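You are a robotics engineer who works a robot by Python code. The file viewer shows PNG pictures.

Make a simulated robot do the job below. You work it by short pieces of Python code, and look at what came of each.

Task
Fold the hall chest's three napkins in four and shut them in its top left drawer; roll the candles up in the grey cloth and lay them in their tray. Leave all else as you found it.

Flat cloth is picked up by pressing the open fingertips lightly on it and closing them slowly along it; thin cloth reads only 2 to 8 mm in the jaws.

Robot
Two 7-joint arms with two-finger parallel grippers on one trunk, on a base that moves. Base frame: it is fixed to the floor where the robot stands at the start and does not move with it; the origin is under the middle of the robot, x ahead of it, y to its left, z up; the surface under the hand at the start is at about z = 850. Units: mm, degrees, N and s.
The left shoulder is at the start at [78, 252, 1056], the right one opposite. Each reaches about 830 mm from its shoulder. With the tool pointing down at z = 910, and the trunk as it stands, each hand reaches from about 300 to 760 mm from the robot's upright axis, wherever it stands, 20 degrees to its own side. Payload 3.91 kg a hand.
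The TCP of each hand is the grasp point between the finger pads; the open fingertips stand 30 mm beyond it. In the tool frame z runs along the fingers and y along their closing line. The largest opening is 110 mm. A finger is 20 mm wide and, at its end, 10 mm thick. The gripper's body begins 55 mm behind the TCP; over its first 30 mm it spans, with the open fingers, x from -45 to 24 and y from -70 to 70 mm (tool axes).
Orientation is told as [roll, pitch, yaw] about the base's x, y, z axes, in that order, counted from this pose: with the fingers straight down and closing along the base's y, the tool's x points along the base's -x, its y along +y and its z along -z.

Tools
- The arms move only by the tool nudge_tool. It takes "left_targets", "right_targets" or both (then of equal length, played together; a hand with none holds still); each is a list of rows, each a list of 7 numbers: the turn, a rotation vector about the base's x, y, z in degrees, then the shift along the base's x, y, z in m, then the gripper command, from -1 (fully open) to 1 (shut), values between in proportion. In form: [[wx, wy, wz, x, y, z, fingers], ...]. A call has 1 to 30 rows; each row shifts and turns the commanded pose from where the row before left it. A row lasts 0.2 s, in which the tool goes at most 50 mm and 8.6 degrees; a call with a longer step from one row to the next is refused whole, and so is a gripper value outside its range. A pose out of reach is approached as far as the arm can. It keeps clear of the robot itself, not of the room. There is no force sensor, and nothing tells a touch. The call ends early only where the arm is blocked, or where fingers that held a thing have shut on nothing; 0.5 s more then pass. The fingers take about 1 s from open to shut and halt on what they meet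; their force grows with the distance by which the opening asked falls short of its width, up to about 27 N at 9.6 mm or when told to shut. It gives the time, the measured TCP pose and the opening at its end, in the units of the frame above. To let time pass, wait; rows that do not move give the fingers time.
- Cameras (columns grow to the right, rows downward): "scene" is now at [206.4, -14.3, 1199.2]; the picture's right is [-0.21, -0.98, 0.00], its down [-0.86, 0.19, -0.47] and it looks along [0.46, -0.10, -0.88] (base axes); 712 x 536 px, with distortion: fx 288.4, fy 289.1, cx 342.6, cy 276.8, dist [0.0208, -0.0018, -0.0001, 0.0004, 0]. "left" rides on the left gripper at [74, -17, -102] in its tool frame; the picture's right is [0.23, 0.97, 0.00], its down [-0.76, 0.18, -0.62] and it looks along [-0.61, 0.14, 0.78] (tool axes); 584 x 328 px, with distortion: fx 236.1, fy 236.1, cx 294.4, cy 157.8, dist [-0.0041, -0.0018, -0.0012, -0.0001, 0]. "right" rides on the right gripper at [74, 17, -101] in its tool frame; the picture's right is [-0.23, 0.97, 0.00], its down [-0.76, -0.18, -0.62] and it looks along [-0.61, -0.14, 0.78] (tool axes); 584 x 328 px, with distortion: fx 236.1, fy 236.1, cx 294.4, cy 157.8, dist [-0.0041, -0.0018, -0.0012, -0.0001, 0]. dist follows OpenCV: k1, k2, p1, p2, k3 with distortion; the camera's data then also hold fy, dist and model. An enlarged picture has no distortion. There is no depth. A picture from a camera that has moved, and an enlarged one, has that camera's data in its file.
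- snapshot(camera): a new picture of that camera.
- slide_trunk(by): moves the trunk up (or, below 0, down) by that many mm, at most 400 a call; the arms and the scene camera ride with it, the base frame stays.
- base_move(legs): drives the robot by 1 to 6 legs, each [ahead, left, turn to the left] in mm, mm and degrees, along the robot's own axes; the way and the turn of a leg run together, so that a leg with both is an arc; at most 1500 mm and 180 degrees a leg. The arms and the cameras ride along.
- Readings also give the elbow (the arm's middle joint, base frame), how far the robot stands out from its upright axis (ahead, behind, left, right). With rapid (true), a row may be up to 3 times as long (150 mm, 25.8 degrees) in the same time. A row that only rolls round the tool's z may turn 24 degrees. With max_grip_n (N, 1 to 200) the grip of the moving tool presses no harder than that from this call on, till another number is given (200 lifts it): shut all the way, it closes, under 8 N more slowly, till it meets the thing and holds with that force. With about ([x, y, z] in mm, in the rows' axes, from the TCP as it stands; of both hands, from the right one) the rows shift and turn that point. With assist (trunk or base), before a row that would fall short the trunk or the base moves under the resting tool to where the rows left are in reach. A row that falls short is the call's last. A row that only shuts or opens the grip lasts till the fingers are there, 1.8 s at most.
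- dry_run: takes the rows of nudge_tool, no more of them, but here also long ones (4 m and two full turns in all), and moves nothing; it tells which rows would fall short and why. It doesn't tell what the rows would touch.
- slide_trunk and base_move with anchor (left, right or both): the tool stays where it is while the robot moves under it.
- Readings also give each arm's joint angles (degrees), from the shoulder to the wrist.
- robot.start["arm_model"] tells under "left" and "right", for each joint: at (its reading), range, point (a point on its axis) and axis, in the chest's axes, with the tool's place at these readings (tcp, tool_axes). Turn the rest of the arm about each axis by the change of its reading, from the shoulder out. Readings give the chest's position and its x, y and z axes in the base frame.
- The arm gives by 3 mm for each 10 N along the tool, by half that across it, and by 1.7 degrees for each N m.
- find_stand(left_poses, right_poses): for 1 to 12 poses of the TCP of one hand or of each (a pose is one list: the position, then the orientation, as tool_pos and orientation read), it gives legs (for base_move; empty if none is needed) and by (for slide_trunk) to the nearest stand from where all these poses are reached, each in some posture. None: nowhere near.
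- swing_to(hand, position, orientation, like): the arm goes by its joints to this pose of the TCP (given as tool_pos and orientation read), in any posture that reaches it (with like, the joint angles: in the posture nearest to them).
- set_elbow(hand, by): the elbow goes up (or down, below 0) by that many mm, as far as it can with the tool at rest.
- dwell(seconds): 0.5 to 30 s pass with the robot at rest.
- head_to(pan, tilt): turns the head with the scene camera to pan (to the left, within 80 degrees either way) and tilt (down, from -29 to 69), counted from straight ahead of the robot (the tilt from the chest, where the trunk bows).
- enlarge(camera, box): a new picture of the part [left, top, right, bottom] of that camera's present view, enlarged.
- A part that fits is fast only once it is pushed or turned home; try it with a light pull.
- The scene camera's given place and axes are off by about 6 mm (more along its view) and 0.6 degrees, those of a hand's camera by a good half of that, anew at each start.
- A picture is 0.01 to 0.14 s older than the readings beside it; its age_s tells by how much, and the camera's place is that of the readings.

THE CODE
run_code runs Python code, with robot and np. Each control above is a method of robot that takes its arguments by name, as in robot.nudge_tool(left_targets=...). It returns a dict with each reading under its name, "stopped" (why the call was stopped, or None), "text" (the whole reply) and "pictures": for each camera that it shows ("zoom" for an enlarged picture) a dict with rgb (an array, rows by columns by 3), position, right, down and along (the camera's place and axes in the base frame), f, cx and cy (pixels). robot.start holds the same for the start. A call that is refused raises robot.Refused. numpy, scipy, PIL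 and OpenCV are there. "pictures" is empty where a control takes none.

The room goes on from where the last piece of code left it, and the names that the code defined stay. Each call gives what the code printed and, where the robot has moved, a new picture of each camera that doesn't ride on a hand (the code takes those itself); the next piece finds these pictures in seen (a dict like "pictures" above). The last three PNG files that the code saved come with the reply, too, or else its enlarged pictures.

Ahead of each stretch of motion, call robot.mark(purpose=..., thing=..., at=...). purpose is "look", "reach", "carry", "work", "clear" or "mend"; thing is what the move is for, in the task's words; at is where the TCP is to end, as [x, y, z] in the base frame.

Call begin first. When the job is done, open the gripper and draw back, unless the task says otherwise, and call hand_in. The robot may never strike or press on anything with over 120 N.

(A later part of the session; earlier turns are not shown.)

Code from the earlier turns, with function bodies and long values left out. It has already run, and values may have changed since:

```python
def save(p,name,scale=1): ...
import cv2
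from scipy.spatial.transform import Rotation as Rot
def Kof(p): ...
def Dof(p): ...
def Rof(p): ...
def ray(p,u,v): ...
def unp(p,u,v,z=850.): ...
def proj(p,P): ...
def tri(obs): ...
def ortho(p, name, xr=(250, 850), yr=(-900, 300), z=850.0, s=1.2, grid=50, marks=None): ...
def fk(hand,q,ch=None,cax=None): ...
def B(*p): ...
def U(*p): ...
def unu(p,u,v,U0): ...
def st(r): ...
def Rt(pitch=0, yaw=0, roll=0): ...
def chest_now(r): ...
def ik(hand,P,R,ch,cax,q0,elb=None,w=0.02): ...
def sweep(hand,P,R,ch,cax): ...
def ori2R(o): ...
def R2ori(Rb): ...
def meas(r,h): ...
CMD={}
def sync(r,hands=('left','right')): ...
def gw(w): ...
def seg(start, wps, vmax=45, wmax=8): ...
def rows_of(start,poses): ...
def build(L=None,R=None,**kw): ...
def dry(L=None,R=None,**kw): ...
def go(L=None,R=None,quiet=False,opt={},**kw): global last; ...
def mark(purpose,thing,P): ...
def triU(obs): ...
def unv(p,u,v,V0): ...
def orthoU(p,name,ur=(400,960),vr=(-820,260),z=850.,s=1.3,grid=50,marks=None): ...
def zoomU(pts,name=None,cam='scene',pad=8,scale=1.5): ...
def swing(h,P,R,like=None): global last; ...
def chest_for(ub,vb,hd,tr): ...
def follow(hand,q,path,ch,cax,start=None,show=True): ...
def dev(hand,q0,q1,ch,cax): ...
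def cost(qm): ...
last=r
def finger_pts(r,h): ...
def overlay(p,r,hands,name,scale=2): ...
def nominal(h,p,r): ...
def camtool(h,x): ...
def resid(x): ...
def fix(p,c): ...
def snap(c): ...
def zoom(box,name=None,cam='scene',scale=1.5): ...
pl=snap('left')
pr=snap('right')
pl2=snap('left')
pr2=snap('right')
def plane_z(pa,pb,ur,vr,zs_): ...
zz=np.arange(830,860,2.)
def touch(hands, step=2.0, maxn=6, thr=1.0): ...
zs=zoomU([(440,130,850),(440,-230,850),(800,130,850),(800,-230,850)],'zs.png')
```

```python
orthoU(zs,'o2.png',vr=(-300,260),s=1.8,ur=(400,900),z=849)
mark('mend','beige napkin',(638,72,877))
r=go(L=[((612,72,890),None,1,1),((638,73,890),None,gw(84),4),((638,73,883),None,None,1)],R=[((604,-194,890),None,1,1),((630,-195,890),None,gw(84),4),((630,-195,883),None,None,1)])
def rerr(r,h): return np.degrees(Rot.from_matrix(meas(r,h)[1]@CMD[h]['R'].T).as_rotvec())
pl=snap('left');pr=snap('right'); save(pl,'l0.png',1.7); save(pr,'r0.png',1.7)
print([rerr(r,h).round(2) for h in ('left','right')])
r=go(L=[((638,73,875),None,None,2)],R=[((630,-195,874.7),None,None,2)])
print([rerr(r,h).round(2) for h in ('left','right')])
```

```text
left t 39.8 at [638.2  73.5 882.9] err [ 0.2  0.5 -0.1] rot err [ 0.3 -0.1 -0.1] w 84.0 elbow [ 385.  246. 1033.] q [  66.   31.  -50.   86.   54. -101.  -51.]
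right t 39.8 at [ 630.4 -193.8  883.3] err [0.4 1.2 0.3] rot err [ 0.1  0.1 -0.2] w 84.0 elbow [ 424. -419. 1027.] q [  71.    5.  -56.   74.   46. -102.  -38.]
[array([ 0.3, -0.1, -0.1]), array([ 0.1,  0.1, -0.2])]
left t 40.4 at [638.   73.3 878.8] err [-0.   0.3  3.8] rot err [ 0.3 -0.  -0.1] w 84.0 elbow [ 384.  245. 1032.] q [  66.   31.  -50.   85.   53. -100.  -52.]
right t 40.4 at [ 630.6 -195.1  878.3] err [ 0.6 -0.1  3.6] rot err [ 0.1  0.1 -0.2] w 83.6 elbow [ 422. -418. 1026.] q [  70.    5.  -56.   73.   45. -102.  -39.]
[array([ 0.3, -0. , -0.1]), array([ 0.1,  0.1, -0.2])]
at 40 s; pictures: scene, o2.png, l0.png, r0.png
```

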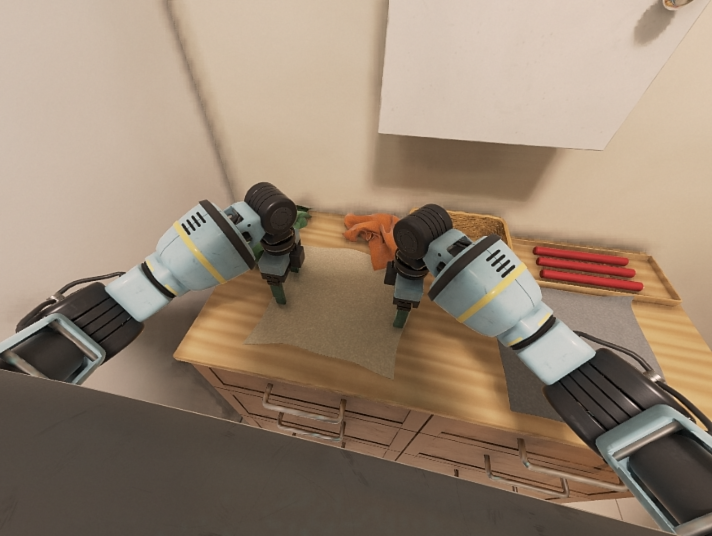

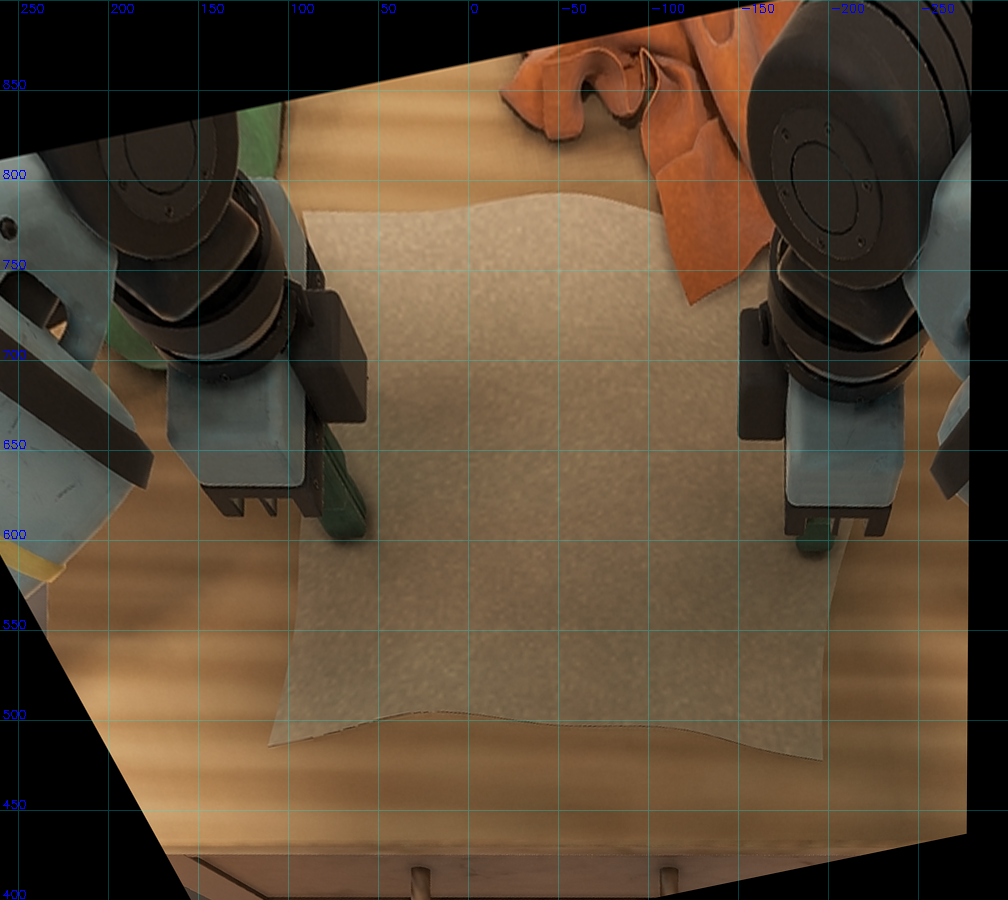

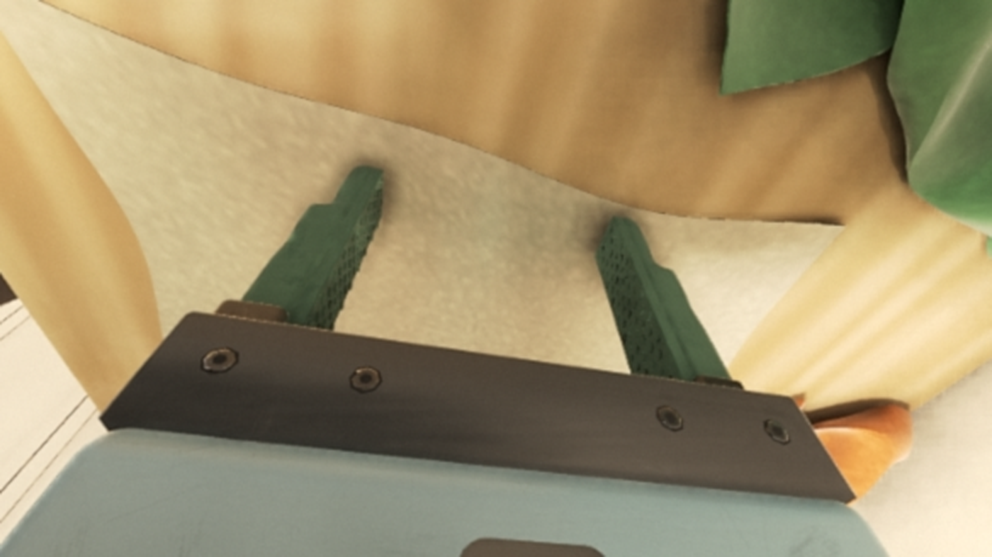

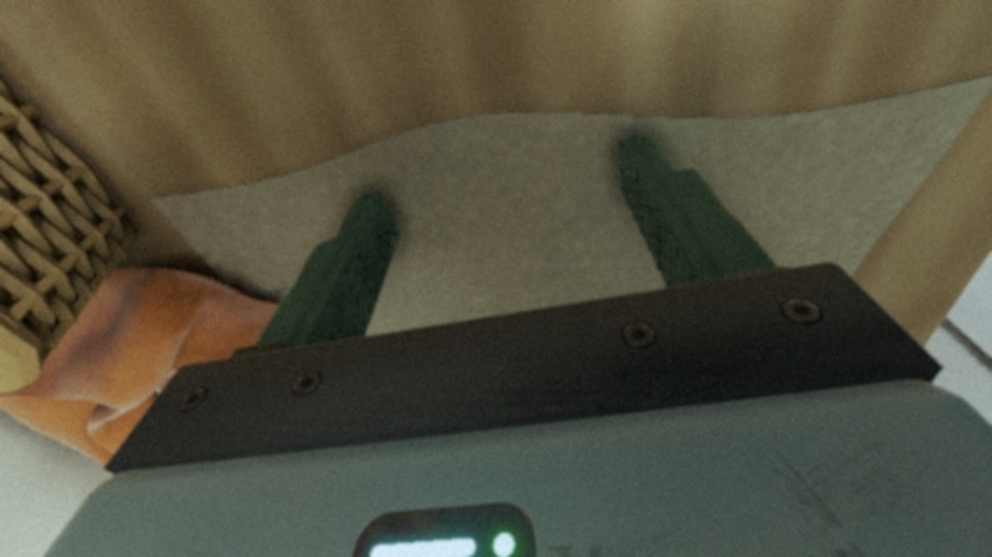

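```python
mark('work','beige napkin',(638,73,877))
r=go(L=[(None,None,gw(44),5)],R=[(None,None,gw(44),5)])
zs=zoomU([(440,130,850),(440,-230,850),(800,130,850),(800,-230,850)],'zs.png')
zoom([150,30,450,200],'zl.png','left');zoom([150,30,450,200],'zr.png','right');
```

```text
left t 42.6 at [637.3  73.3 878.4] err [-0.7  0.3  3.4] rot err [-0.2  0.2 -0.3] w 44.8 elbow [ 384.  245. 1031.] q [  66.   31.  -50.   85.   54. -100.  -52.]
right t 42.6 at [ 628.9 -194.5  878.5] err [-1.1  0.5  3.8] rot err [ 0.4 -0.  -0. ] w 41.6 elbow [ 422. -419. 1025.] q [  70.    6.  -56.   73.   45. -102.  -39.]
at 43 s; pictures: scene, zs.png, zl.png, zr.png
```

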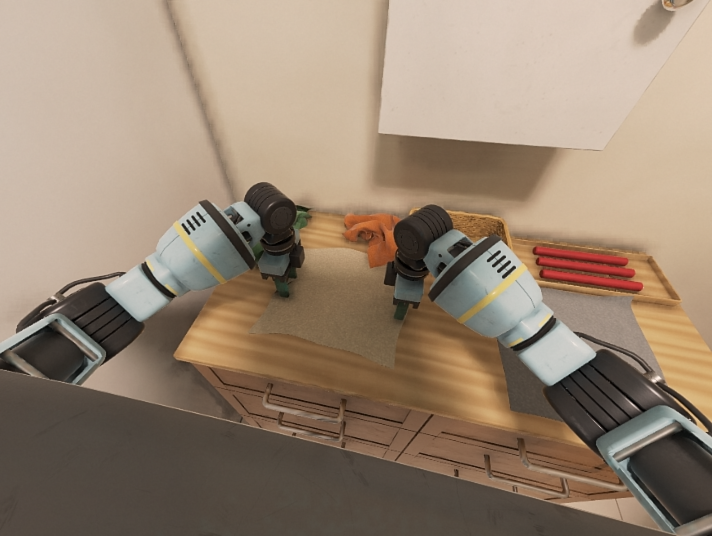

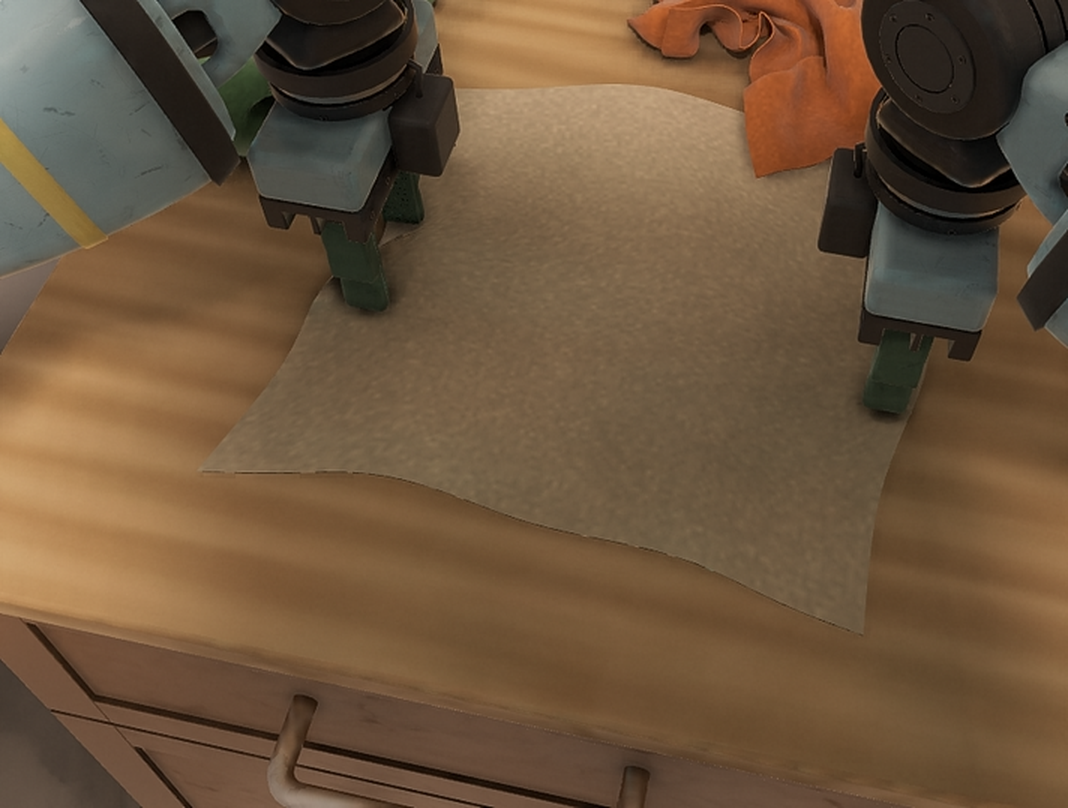

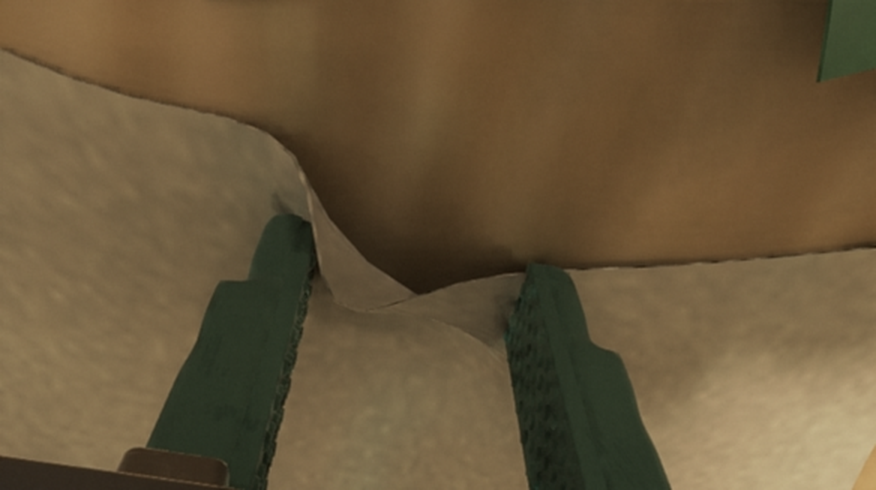

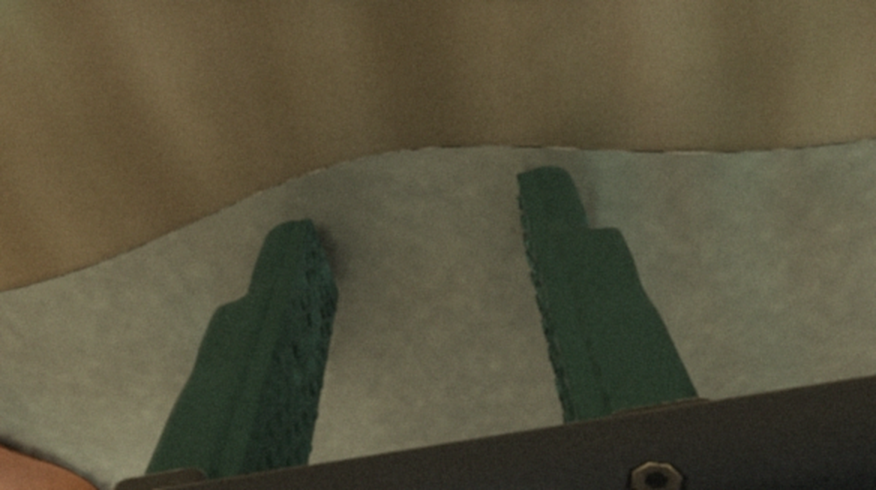

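```python
r=go(L=[(None,None,gw(14),3),(None,None,1,1)],R=[(None,None,gw(14),3),(None,None,1,1)])
zs=zoomU([(440,130,850),(440,-230,850),(800,130,850),(800,-230,850)],'zs.png')
zoom([150,30,450,200],'zl.png','left');zoom([150,30,450,200],'zr.png','right');
```

```text
left t 49.0 at [638.7  72.1 878.9] err [ 0.7 -0.9  3.9] rot err [-0.3 -0.4  0.3] w 5.6 elbow [ 384.  245. 1030.] q [  66.   31.  -49.   86.   54. -100.  -51.]
right t 49.0 at [ 629.6 -193.6  877.8] err [-0.4  1.4  3.1] rot err [0.3 0.  0.2] w 1.8 elbow [ 422. -419. 1025.] q [  70.    5.  -56.   73.   45. -102.  -39.]
at 49 s; pictures: scene, zs.png, zl.png, zr.png
```

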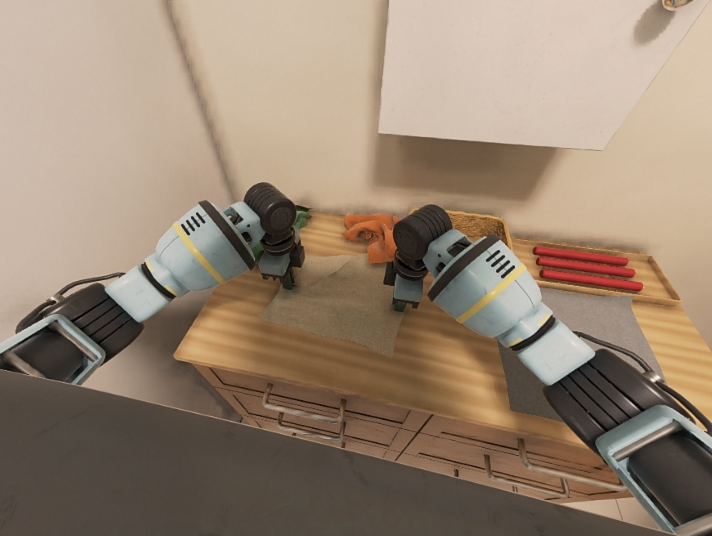

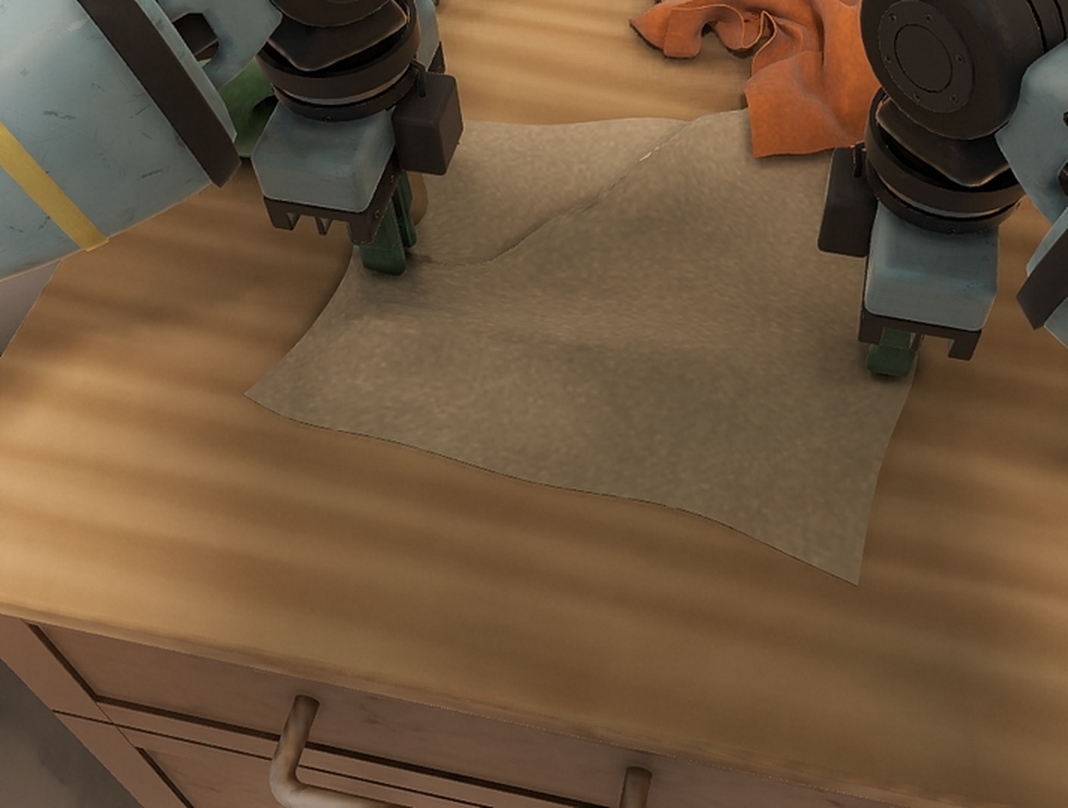

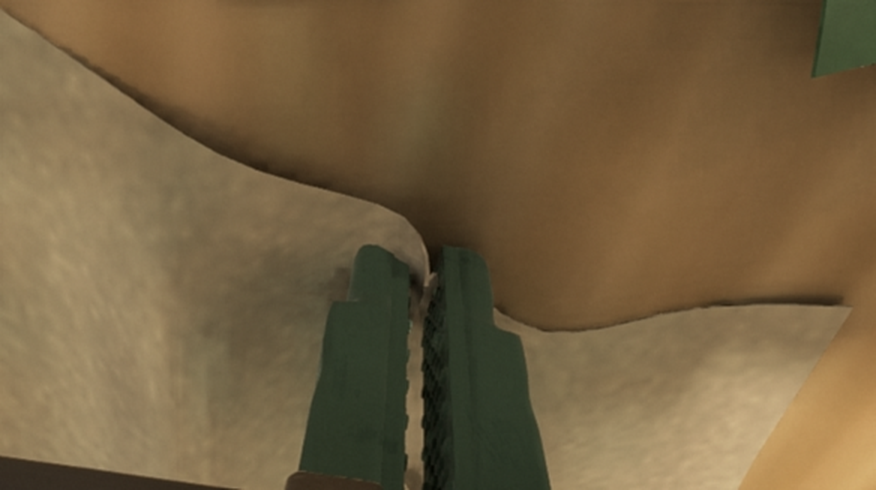

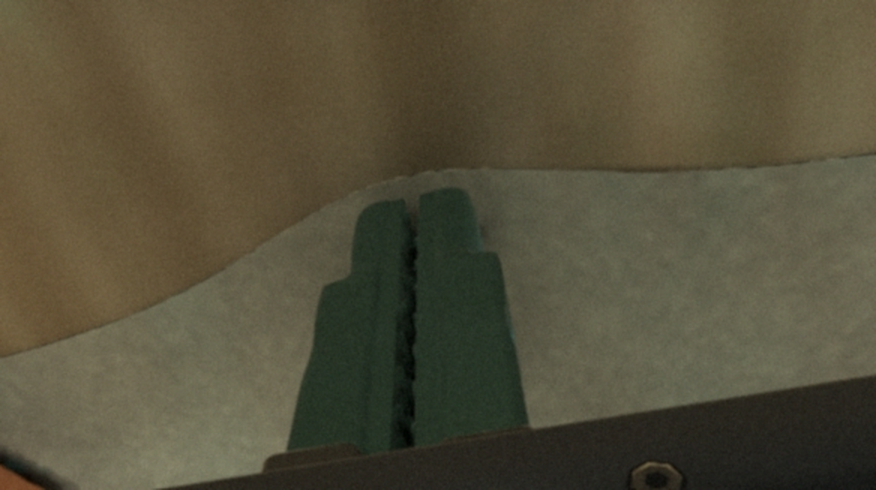

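```python
r=go(L=[((638,72,908),None,1,3)],R=[((630,-195,908),None,1,3)])
zs=zoomU([(440,130,850),(440,-230,850),(800,130,850),(800,-230,850)],'zs.png')
pl=snap('left');pr=snap('right'); save(pl,'l0.png',1.7); save(pr,'r0.png',1.7)
```

```text
left t 50.8 at [637.9  73.  908.2] err [-0.1  1.   0.2] rot err [ 0.  -0.2  0.2] w 2.4 elbow [ 390.  247. 1040.] q [  68.   32.  -48.   88.   55. -104.  -50.]
right t 50.8 at [ 629.8 -194.5  908.2] err [-0.2  0.5  0.2] rot err [0.2 0.1 0.1] w 0.0 elbow [ 429. -420. 1035.] q [  72.    6.  -55.   76.   47. -106.  -38.]
at 51 s; pictures: scene, zs.png, l0.png, r0.png
```

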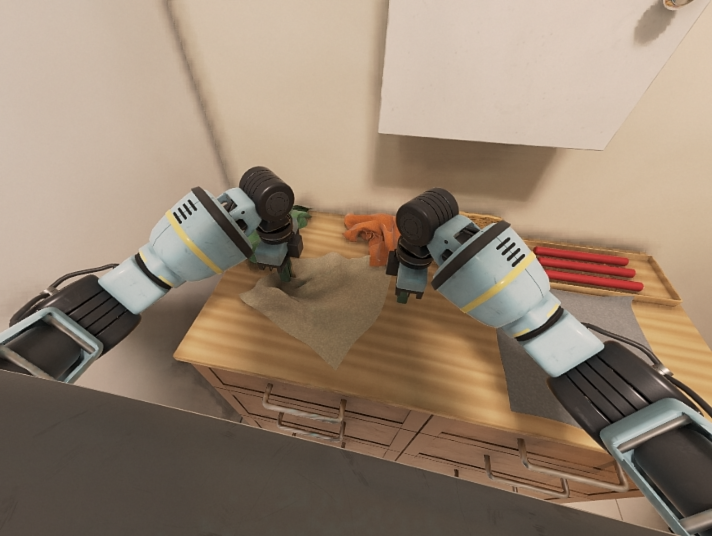

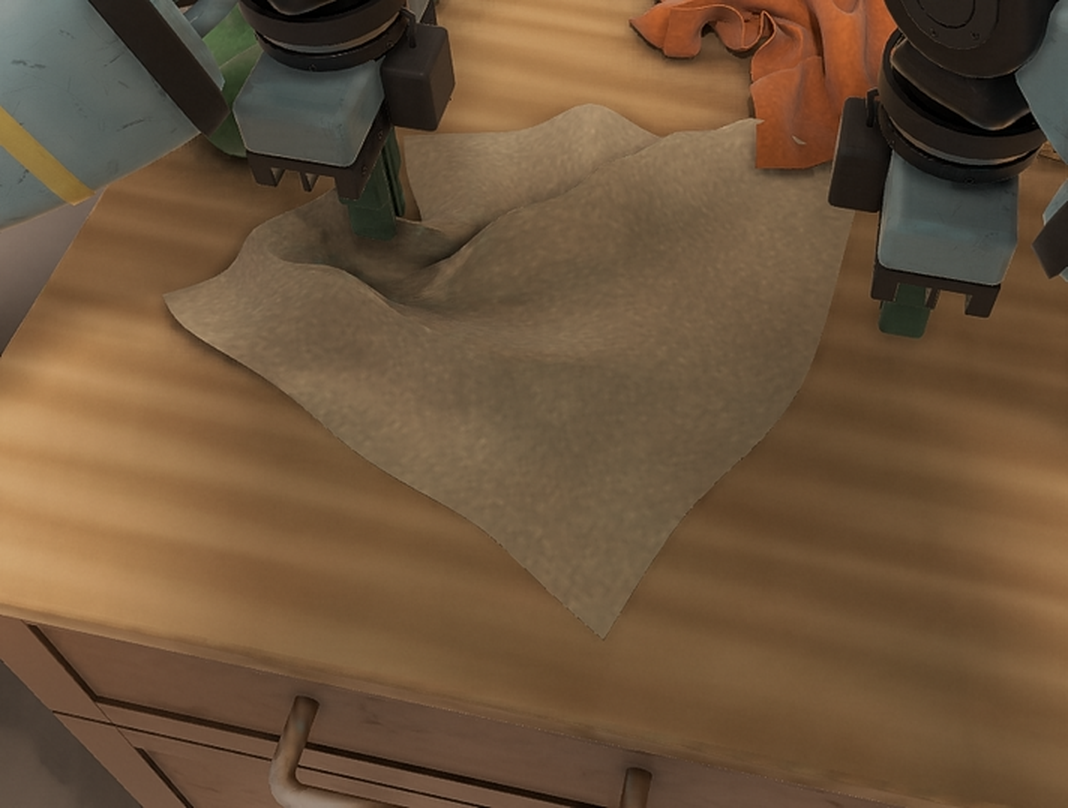

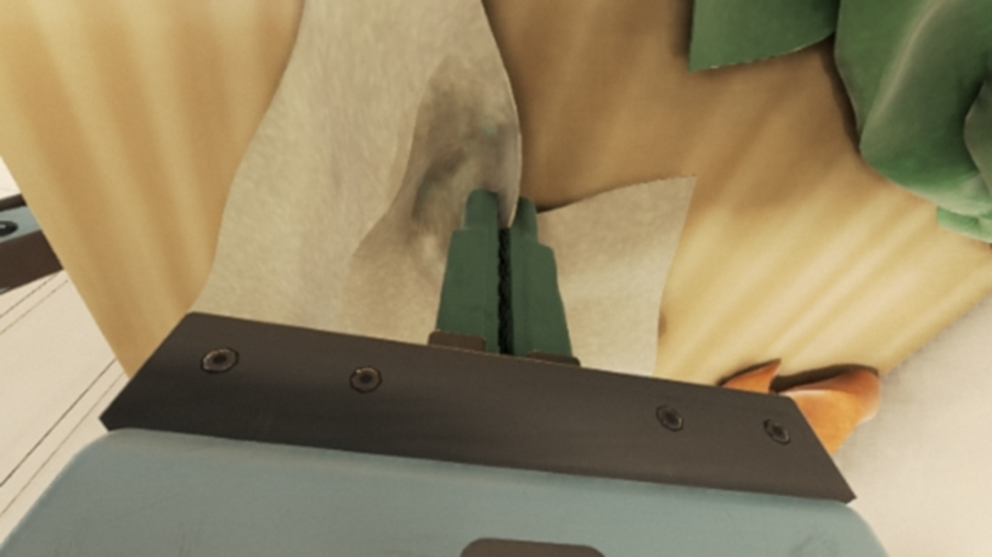

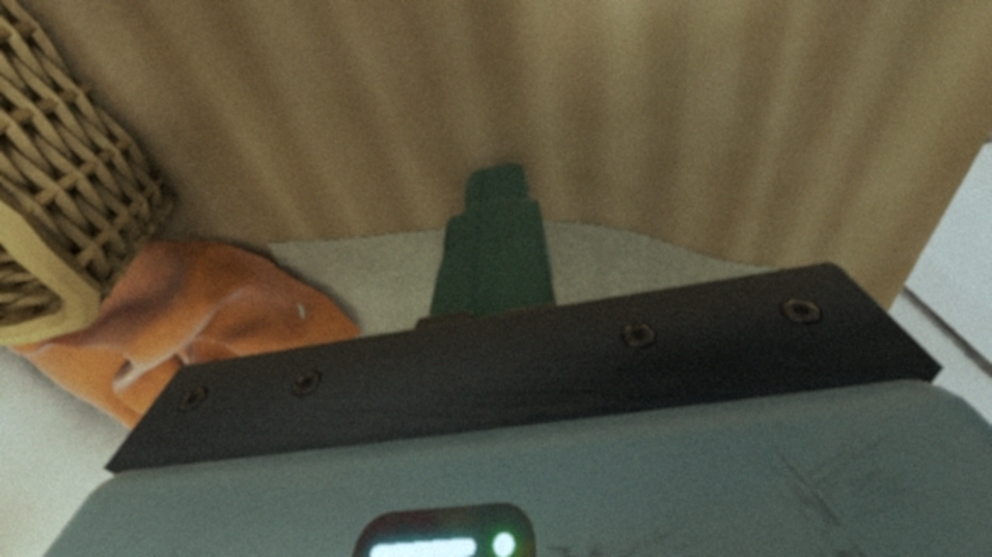

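```python
orthoU(zs,'o2.png',vr=(-300,260),s=1.8,ur=(400,900),z=849)
q=dict(pl); q['position']=pl['position']+B(0.3,0.5,-25.3)
print('before 2nd pinch', U(unp(q,843/1.7,226/1.7,848.5)),U(unp(q,40/1.7,0,848.5)))
print('far-left now',U(unp(pl,697/1.7,177/1.7,849)))
orthoU(pr,'o1.png',vr=(-300,0),s=2.5,ur=(430,830),z=849)
```

```text
before 2nd pinch [772.75048319  95.18872749 848.5       ] [500.85679155 109.05365872 848.5       ]
far-left now [720.78784397  91.95048263 849.        ]
at 51 s; pictures: o2.png, o1.png
```

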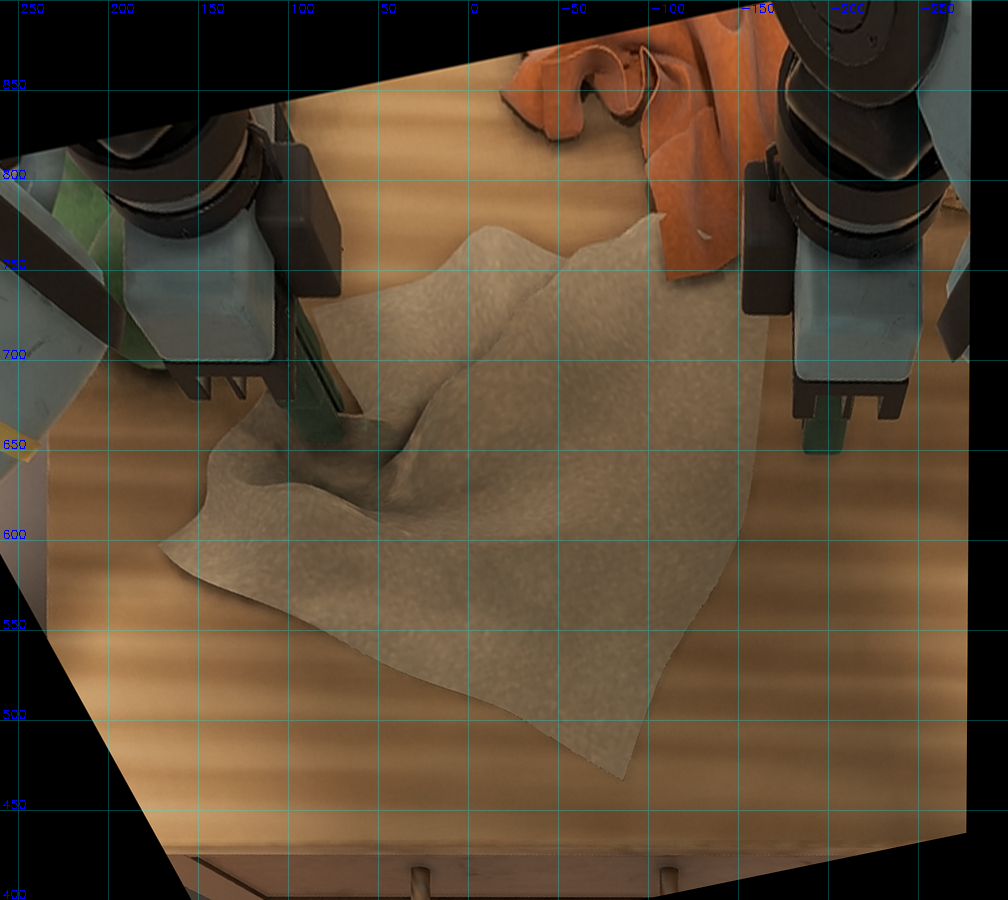

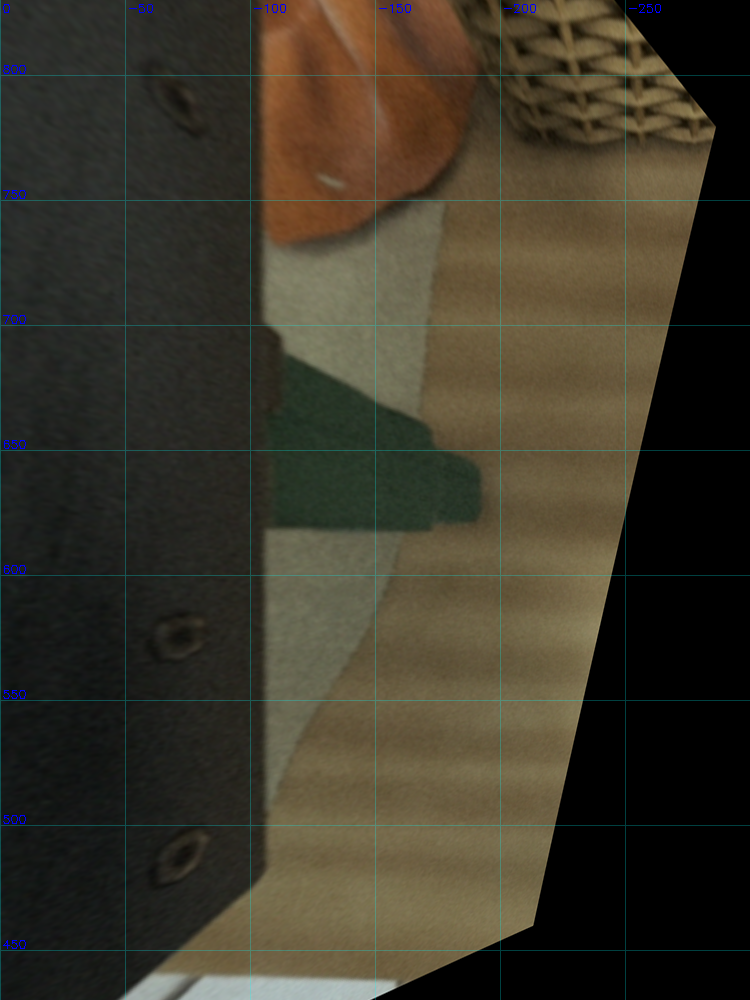

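```python
mark('mend','beige napkin',(604,-145,878))
r=go(R=[((604,-145,892),Rt(0,68),gw(88),5),((604,-145,878.3),None,None,2)])
zoom([150,30,450,200],'zl.png','right')
r=go(R=[((604,-145,878.0),None,gw(60),7)])
zoom([150,30,450,200],'zr.png','right');
```

```text
right t 52.7 at [ 603.3 -144.5  878.1] err [-0.7  0.5 -0.2] rot err [ 0.  -0.2 -0. ] w 88.5 elbow [ 411. -379. 1011.] q [  67.   -1.  -54.   74.   39. -105.  -14.]
right t 54.9 at [ 603.7 -144.7  877.8] err [-0.3  0.3 -0.2] rot err [0.2 0.1 0. ] w 59.8 elbow [ 411. -379. 1012.] q [  67.   -2.  -54.   73.   39. -105.  -14.]
at 55 s; pictures: scene, zl.png, zr.png
```

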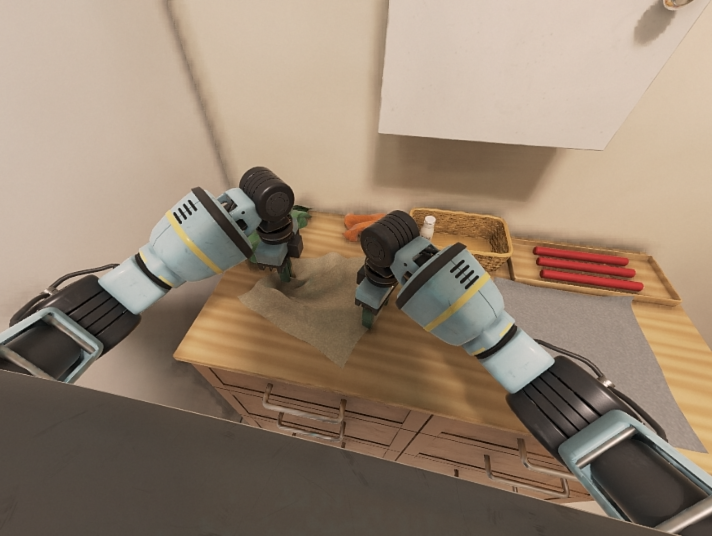

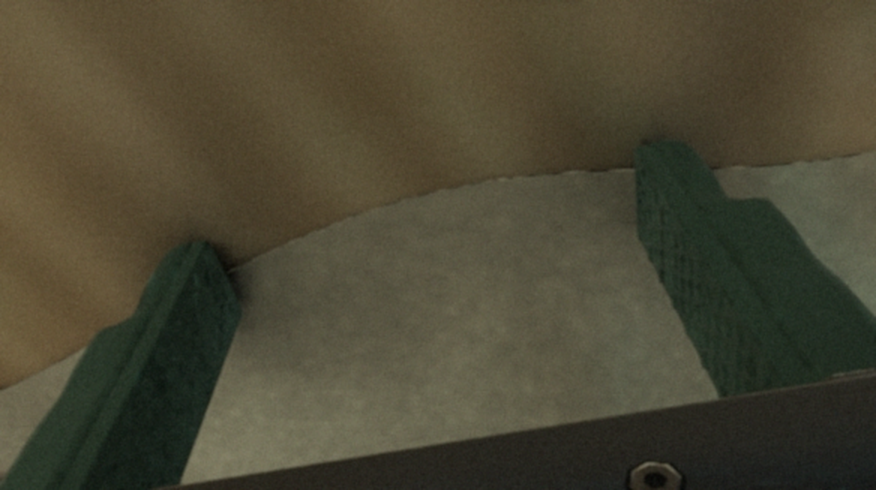

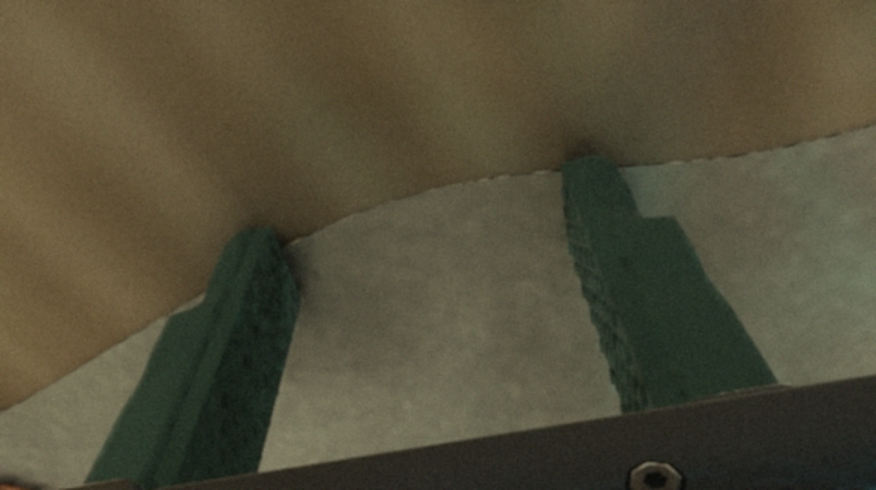

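```python
mark('mend','beige napkin',(625,72,930))
r=go(L=[((638,72,879),None,1,3),((628,72,878),None,gw(100),6),((640,75,940),Rt(8,-90),None,3)],R=[((604,-145,895),None,None,2),((625,-190,940),Rt(8,80),gw(90),6)])
zs=zoomU([(440,180,850),(440,-230,850),(800,180,850),(800,-230,850)],'zs.png')
orthoU(zs,'o2.png',vr=(-300,260),s=1.8,ur=(400,900),z=849)
```

```text
left t 58.3 at [639.5  75.9 939.3] err [-0.5  0.9 -0.7] rot err [ 0.1 -0.2  0.1] w 100.4 elbow [ 382.  263. 1045.] q [  68.   35.  -47.   96.   52. -102.  -47.]
right t 58.3 at [ 624.8 -189.7  940.5] err [-0.2  0.3  0.5] rot err [ 0.1 -0.  -0.1] w 89.9 elbow [ 425. -427. 1031.] q [  71.    7.  -54.   86.   41. -108.  -24.]
at 58 s; pictures: scene, zs.png, o2.png
```

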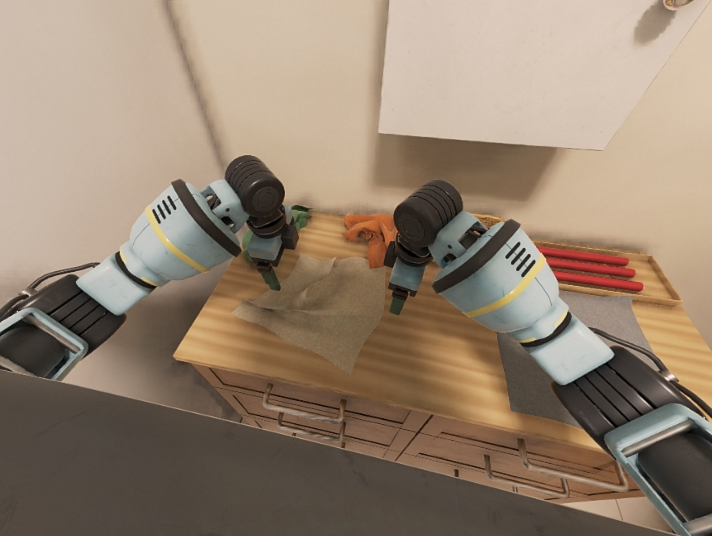

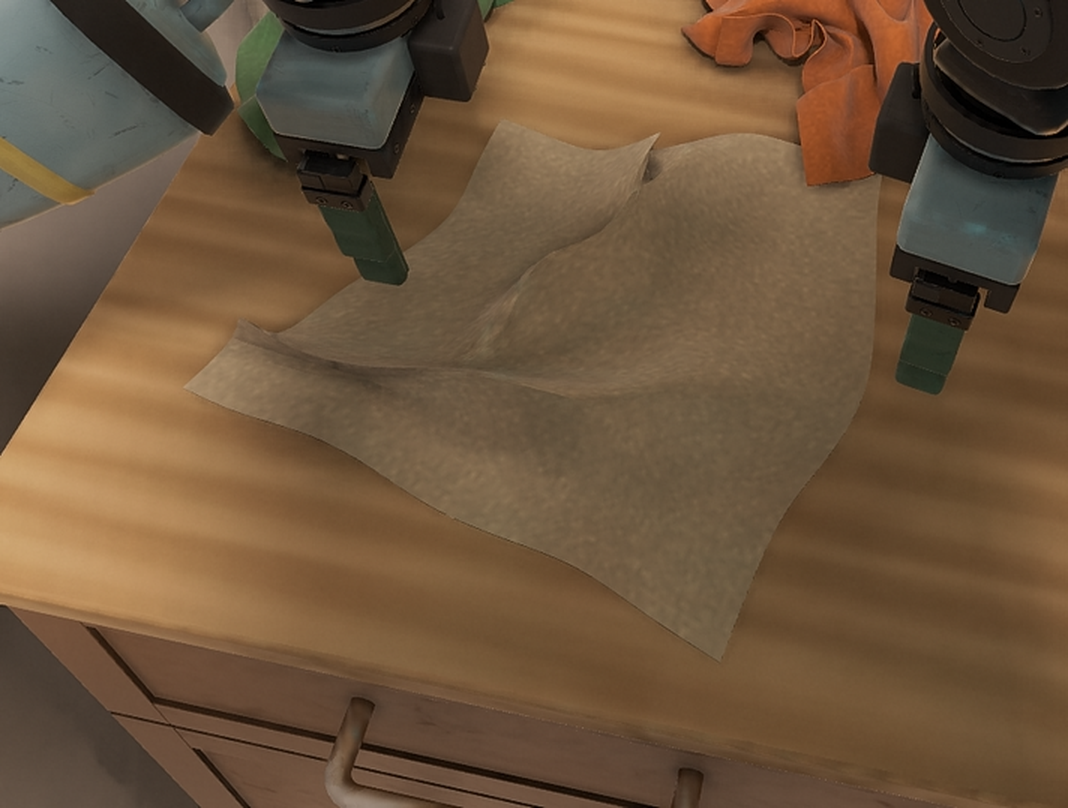

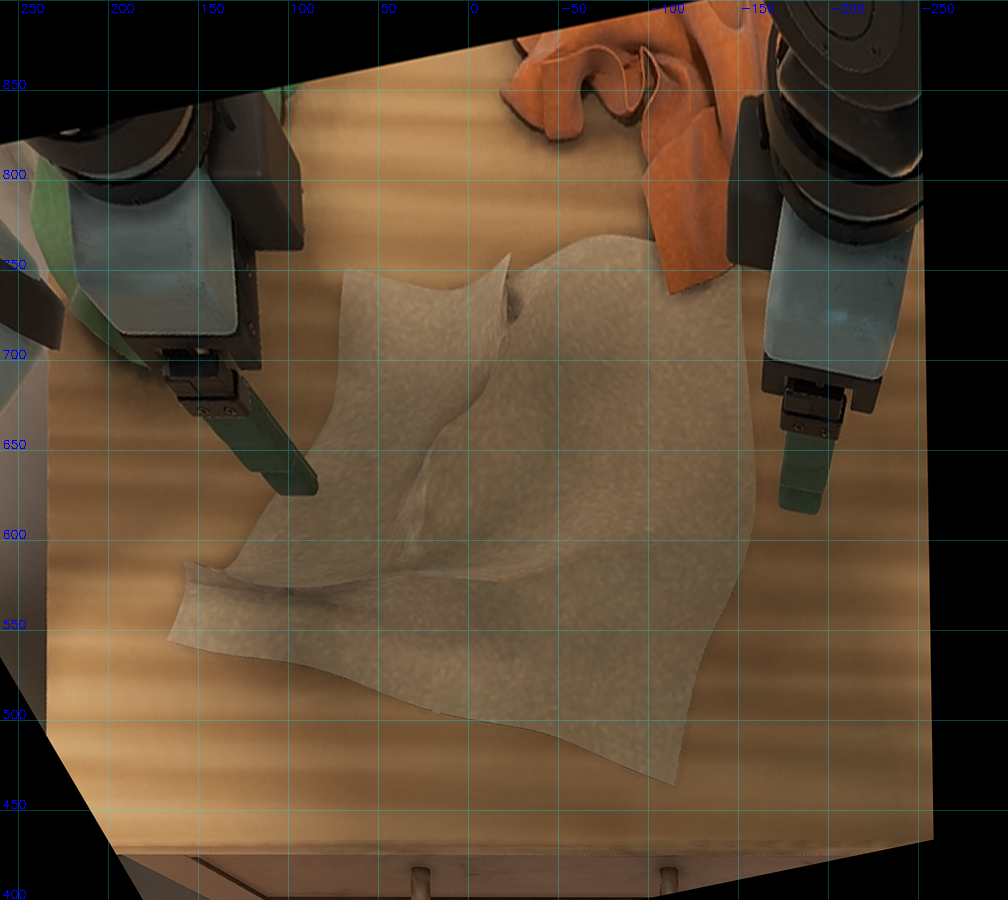

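```python
def tipP(tip,R): return np.array(tip,float)-R[:,2]*30
def RH(pitch,side,head=0,roll=0):
    # closing line in the vertical plane of the pointing direction; camera to the outside; head = heading to the left
    return Rot.from_euler('z',head,degrees=True).as_matrix()@Rt(pitch,-90 if side=='left' else 90,roll)
ch,cax=chest_now(last); ch2=ch+np.array([-110,-30,0])
def mk(side,lst): return [(tipP(t,RH(p,side,hd)),RH(p,side,hd)) for t,p,hd in lst]
pL_=mk('left',[((590,140,870),45,0),((450,75,853),45,0),((400,80,865),68,0),((428,80,853),68,0),((470,75,1000),68,0),((505,75,1170),65,0),((700,75,930),45,0),((540,75,860),45,0)])
pR_=mk('right',[((510,-105,870),45,15),((450,-195,853),45,15),((400,-205,865),68,15),((428,-200,853),68,15),((470,-205,1000),68,10),((505,-205,1170),65,10),((700,-205,930),45,5),((540,-205,860),45,5)])
qL=follow('left',last['left_joint angles'],pL_,ch2,cax); print()
qL=follow('left',[35,8,-5,105,10,-85,-85],pL_,ch2,cax); print()
qR=follow('right',last['right_joint angles'],pR_,ch2,cax)
```

```text
left [569. 140. 891.] err 0.0 q [ 47.  50. -42. 103.  26. -58. -45.] elbow [ 173.  305. 1025.]
left [429.  75. 874.] err 0.0 q [ 29.  54. -43. 130.   7. -70. -28.] elbow [ 105.  319. 1008.]
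left [372.  80. 876.] err 0.0 q [  7.  56. -42. 133. -39. -58.  -6.] elbow [  25.  329. 1011.]
left [400.  80. 864.] err 0.0 q [ 11.  54. -42. 128. -37. -55.  -7.] elbow [ 39. 319. 998.]
left [ 442.   75. 1011.] err 8.5 q [ 29.  56. -35. 141.  -7. -69. -25.] elbow [ 104.  328. 1020.]
left [ 478.   75. 1183.] err 19.8 q [  53.   11.   -2.  141.    8. -110.  -80.] elbow [252. 122. 963.]
left [679.  75. 951.] err 0.0 q [ 54.   7.  -7.  82.   6. -73. -84.] elbow [261. 101. 967.]
left [519.  75. 881.] err 0.0 q [ 25.  16.  -9. 114.   7. -74. -74.] elbow [109. 149. 898.]

left [569. 140. 891.] err 0.0 q [ 32.  13.   2. 103.  13. -73. -88.] elbow [149. 141. 908.]
left [429.  75. 874.] err 0.0 q [  8.   8.  -2. 130.   3. -75. -83.] elbow [ 14. 108. 883.]
left [372.  80. 876.] err 0.0 q [-14.   6.   1. 133.  -1. -34. -83.] elbow [-110.   99.  916.]
left [400.  80. 864.] err 0.0 q [ -9.   6.   0. 128.  -1. -34. -83.] elbow [-82.  99. 904.]
left [ 442.   75. 1011.] err 8.5 q [  13.   -8.    7.  141.    4.  -68. -101.] elbow [ 40.  22. 882.]
left [ 478.   75. 1183.] err 19.8 q [  53.   10.   -2.  141.    8. -110.  -81.] elbow [252. 120. 962.]
left [679.  75. 951.] err 0.0 q [ 54.   7.  -6.  82.   6. -73. -84.] elbow [261.  99. 966.]
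left [519.  75. 881.] err 0.0 q [ 25.  16. -10. 114.   7. -74. -74.] elbow [109. 150. 898.]

right [ 490. -110.  891.] err 0.0 q [ 65.   5. -77.  95.   8. -80. -24.] elbow [ 289. -444.  994.]
right [ 430. -200.  874.] err 0.0 q [ 59.  22. -79. 116.   4. -83. -21.] elbow [ 252. -539.  978.]
right [ 373. -212.  876.] err 0.0 q [ 50.  27. -90. 122. -35. -80.  -9.] elbow [ 201. -567.  951.]
right [ 401. -207.  864.] err 0.0 q [ 51.  26. -89. 117. -33. -76.  -7.] elbow [ 210. -560.  954.]
right [ 443. -210. 1011.] err 0.0 q [ 63.  21. -76. 128. -14. -93. -20.] elbow [ 270. -536.  995.]
right [ 478. -210. 1183.] err 0.0 q [  82.   12.  -56.  127.   12. -108.  -32.] elbow [ 341. -490. 1085.]
right [ 679. -207.  951.] err 0.0 q [ 77.   4. -59.  66.  17. -68. -41.] elbow [ 330. -438. 1055.]
right [ 519. -207.  881.] err 0.0 q [ 58.  14. -67. 100.   3. -82. -27.] elbow [ 261. -498.  972.]
at 58 s; pictures: none, as the robot has not moved
```

```python
mark('reach','beige napkin',(570,135,875))
r=robot.base_move(legs=[[-110,-30,0]]); last=r; sync(r); st(r)
def W(tip,R,g=None,n=None): return (tipP(tip,R),R,g,n)
r=go(L=[W((600,120,900),RH(30,'left'),1,6)],R=[W((510,-110,900),RH(40,'right',15),1,6)])
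r=robot.set_elbow(hand='left',by=-120); last=r; st(r)
zs=zoomU([(420,200,850),(420,-230,850),(800,200,850),(800,-230,850)])
orthoU(zs,'o2.png',vr=(-300,260),s=1.8,ur=(380,880),z=849)
```

```text
stopped None; time_s 60.1; robot x, y, heading [-18.4, -190.0, -5.4]; stands out [600.0, 280.0, 500.0, 340.0]; chest position [0.5, -189.0, 1219.3]; chest axes [[0.9493, -0.091, -0.3008], [0.0954, 0.9954, -0.0001], [0.2995, -0.0286, 0.9537]]; trunk travel left (down, up) [-468.0, 46.0]; head pan, tilt [11.9, 50.0]; 
left uvz [528.6  47.4 939. ] ori [8.1, 0.1, -95.1] w 100.4 elbow [ 271.  235. 1045.] q [67.5, 34.7, -46.8, 96.3, 52.5, -102.5, -47.3]
right uvz [ 514.4 -218.1  939.7] ori [-7.9, -1.5, 74.8] w 89.9 elbow [ 315. -455. 1031.] q [71.2, 6.6, -53.6, 85.7, 41.1, -107.8, -24.2]
left t 62.8 at [588.6 111.1 925.8] err [ 3.6 -8.9 -0.2] rot err [-0.1  0.  -0.6] w 0.0 elbow [ 231.  276. 1042.] q [ 61.  43. -44.  96.  41. -77. -54.]
right t 62.8 at [ 491.4 -115.3  923. ] err [-0.  -0.3  0. ] rot err [ 0.2  0.5 -0.1] w 0.0 elbow [ 301. -437. 1010.] q [ 68.   4. -73.  97.  16. -87. -28.]
stopped stopped (left hand): the arm was blocked; the commanded pose is now the measured one; time_s 64.3; robot x, y, heading [-18.6, -190.0, -5.4]; stands out [610.0, 280.0, 530.0, 320.0]; chest position [-0.1, -189.4, 1219.2]; chest axes [[0.9493, -0.0906, -0.3011], [0.0951, 0.9955, 0.0004], [0.2997, -0.0291, 0.9536]]; trunk travel left (down, up) [-468.0, 46.0]; head pan, tilt [11.9, 50.0]; 
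left uvz [586.4 113.6 928.6] ori [30.1, 0.0, -96.1] w 0.0 elbow [ 229.  262. 1024.] q [57.6, 39.8, -37.3, 96.3, 38.2, -80.6, -57.9]
right uvz [ 487.6 -111.6  924.8] ori [-39.8, -0.1, 99.7] w 0.0 elbow [ 301. -437. 1009.] q [68.4, 4.3, -72.8, 96.9, 15.6, -87.0, -27.8]
at 64 s; pictures: scene, o2.png
```

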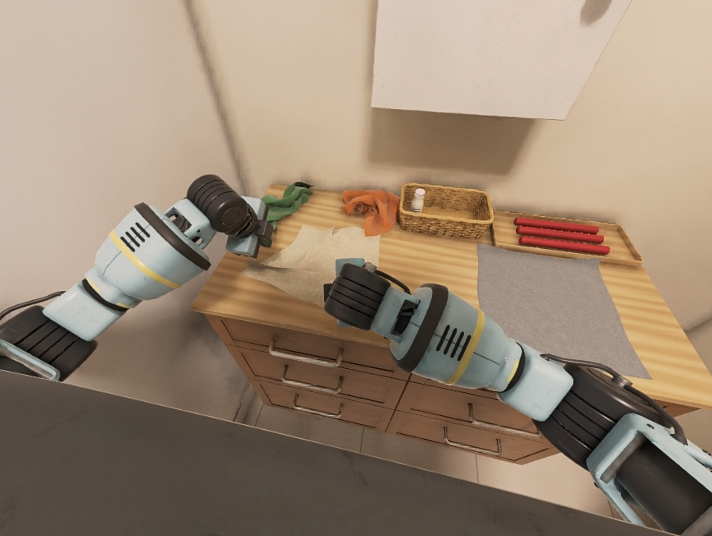

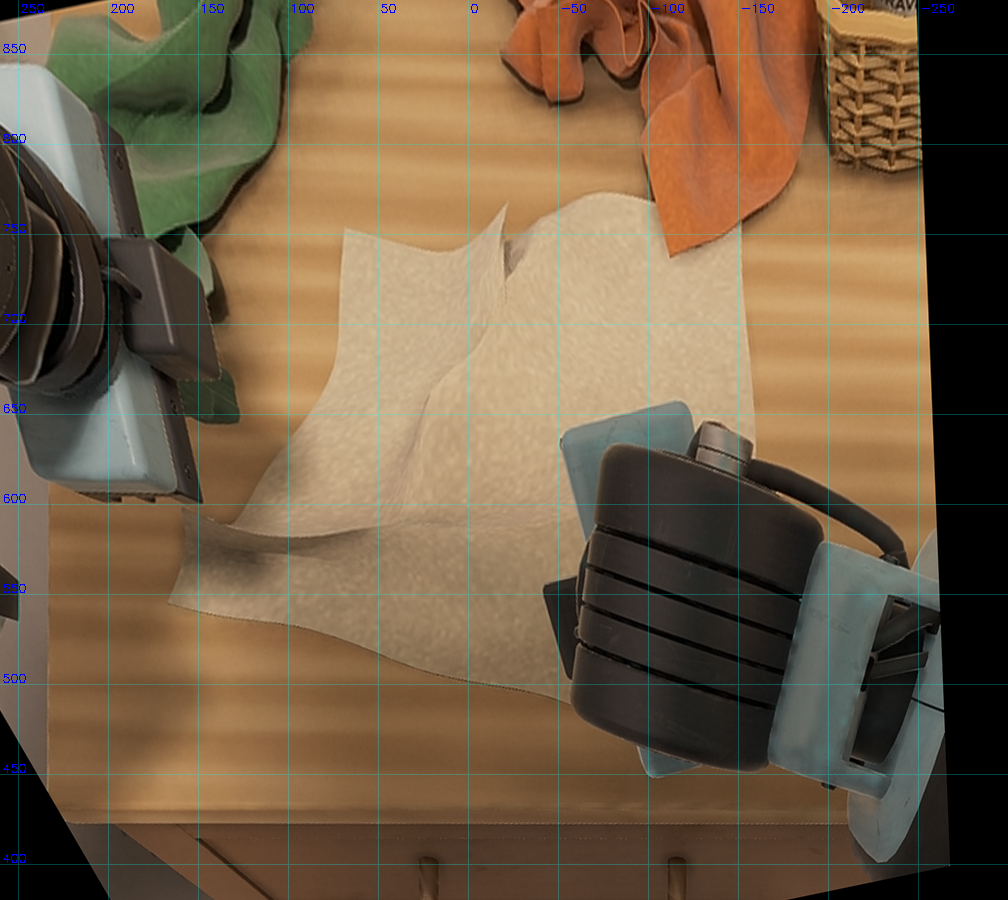

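```python
sync(last)
mark('mend','left elbow off the wall',(600,70,930))
r=go(L=[(CMD['left']['P']+[18,-35,0],None,1,3)])
print(r['stands out'])
r=robot.set_elbow(hand='left',by=-90); last=r; st(r); sync(r,['left'])
```

```text
left t 65.4 at [604.9  78.6 929.1] err [0.5 0.1 0.5] rot err [-0.  -0.1 -0. ] w 0.0 elbow [ 251.  234. 1022.] q [ 61.  34. -40.  92.  35. -82. -57.]
[630.0, 280.0, 500.0, 320.0]
stopped None; time_s 66.9; robot x, y, heading [-18.6, -190.0, -5.4]; stands out [630.0, 280.0, 380.0, 320.0]; chest position [-0.2, -188.5, 1219.2]; chest axes [[0.9493, -0.091, -0.301], [0.0954, 0.9954, -0.0002], [0.2996, -0.0285, 0.9536]]; trunk travel left (down, up) [-468.0, 46.0]; head pan, tilt [11.9, 50.0]; 
left uvz [603.7  79.4 928.5] ori [30.3, 0.1, -96.3] w 0.0 elbow [236. 134. 955.] q [50.0, 13.3, -10.9, 92.5, 13.8, -92.1, -79.5]
right uvz [ 487.8 -110.9  924.8] ori [-39.8, -0.1, 99.7] w 0.0 elbow [ 301. -437. 1009.] q [68.4, 4.3, -72.8, 96.9, 15.6, -87.0, -27.8]
at 67 s; pictures: scene
```

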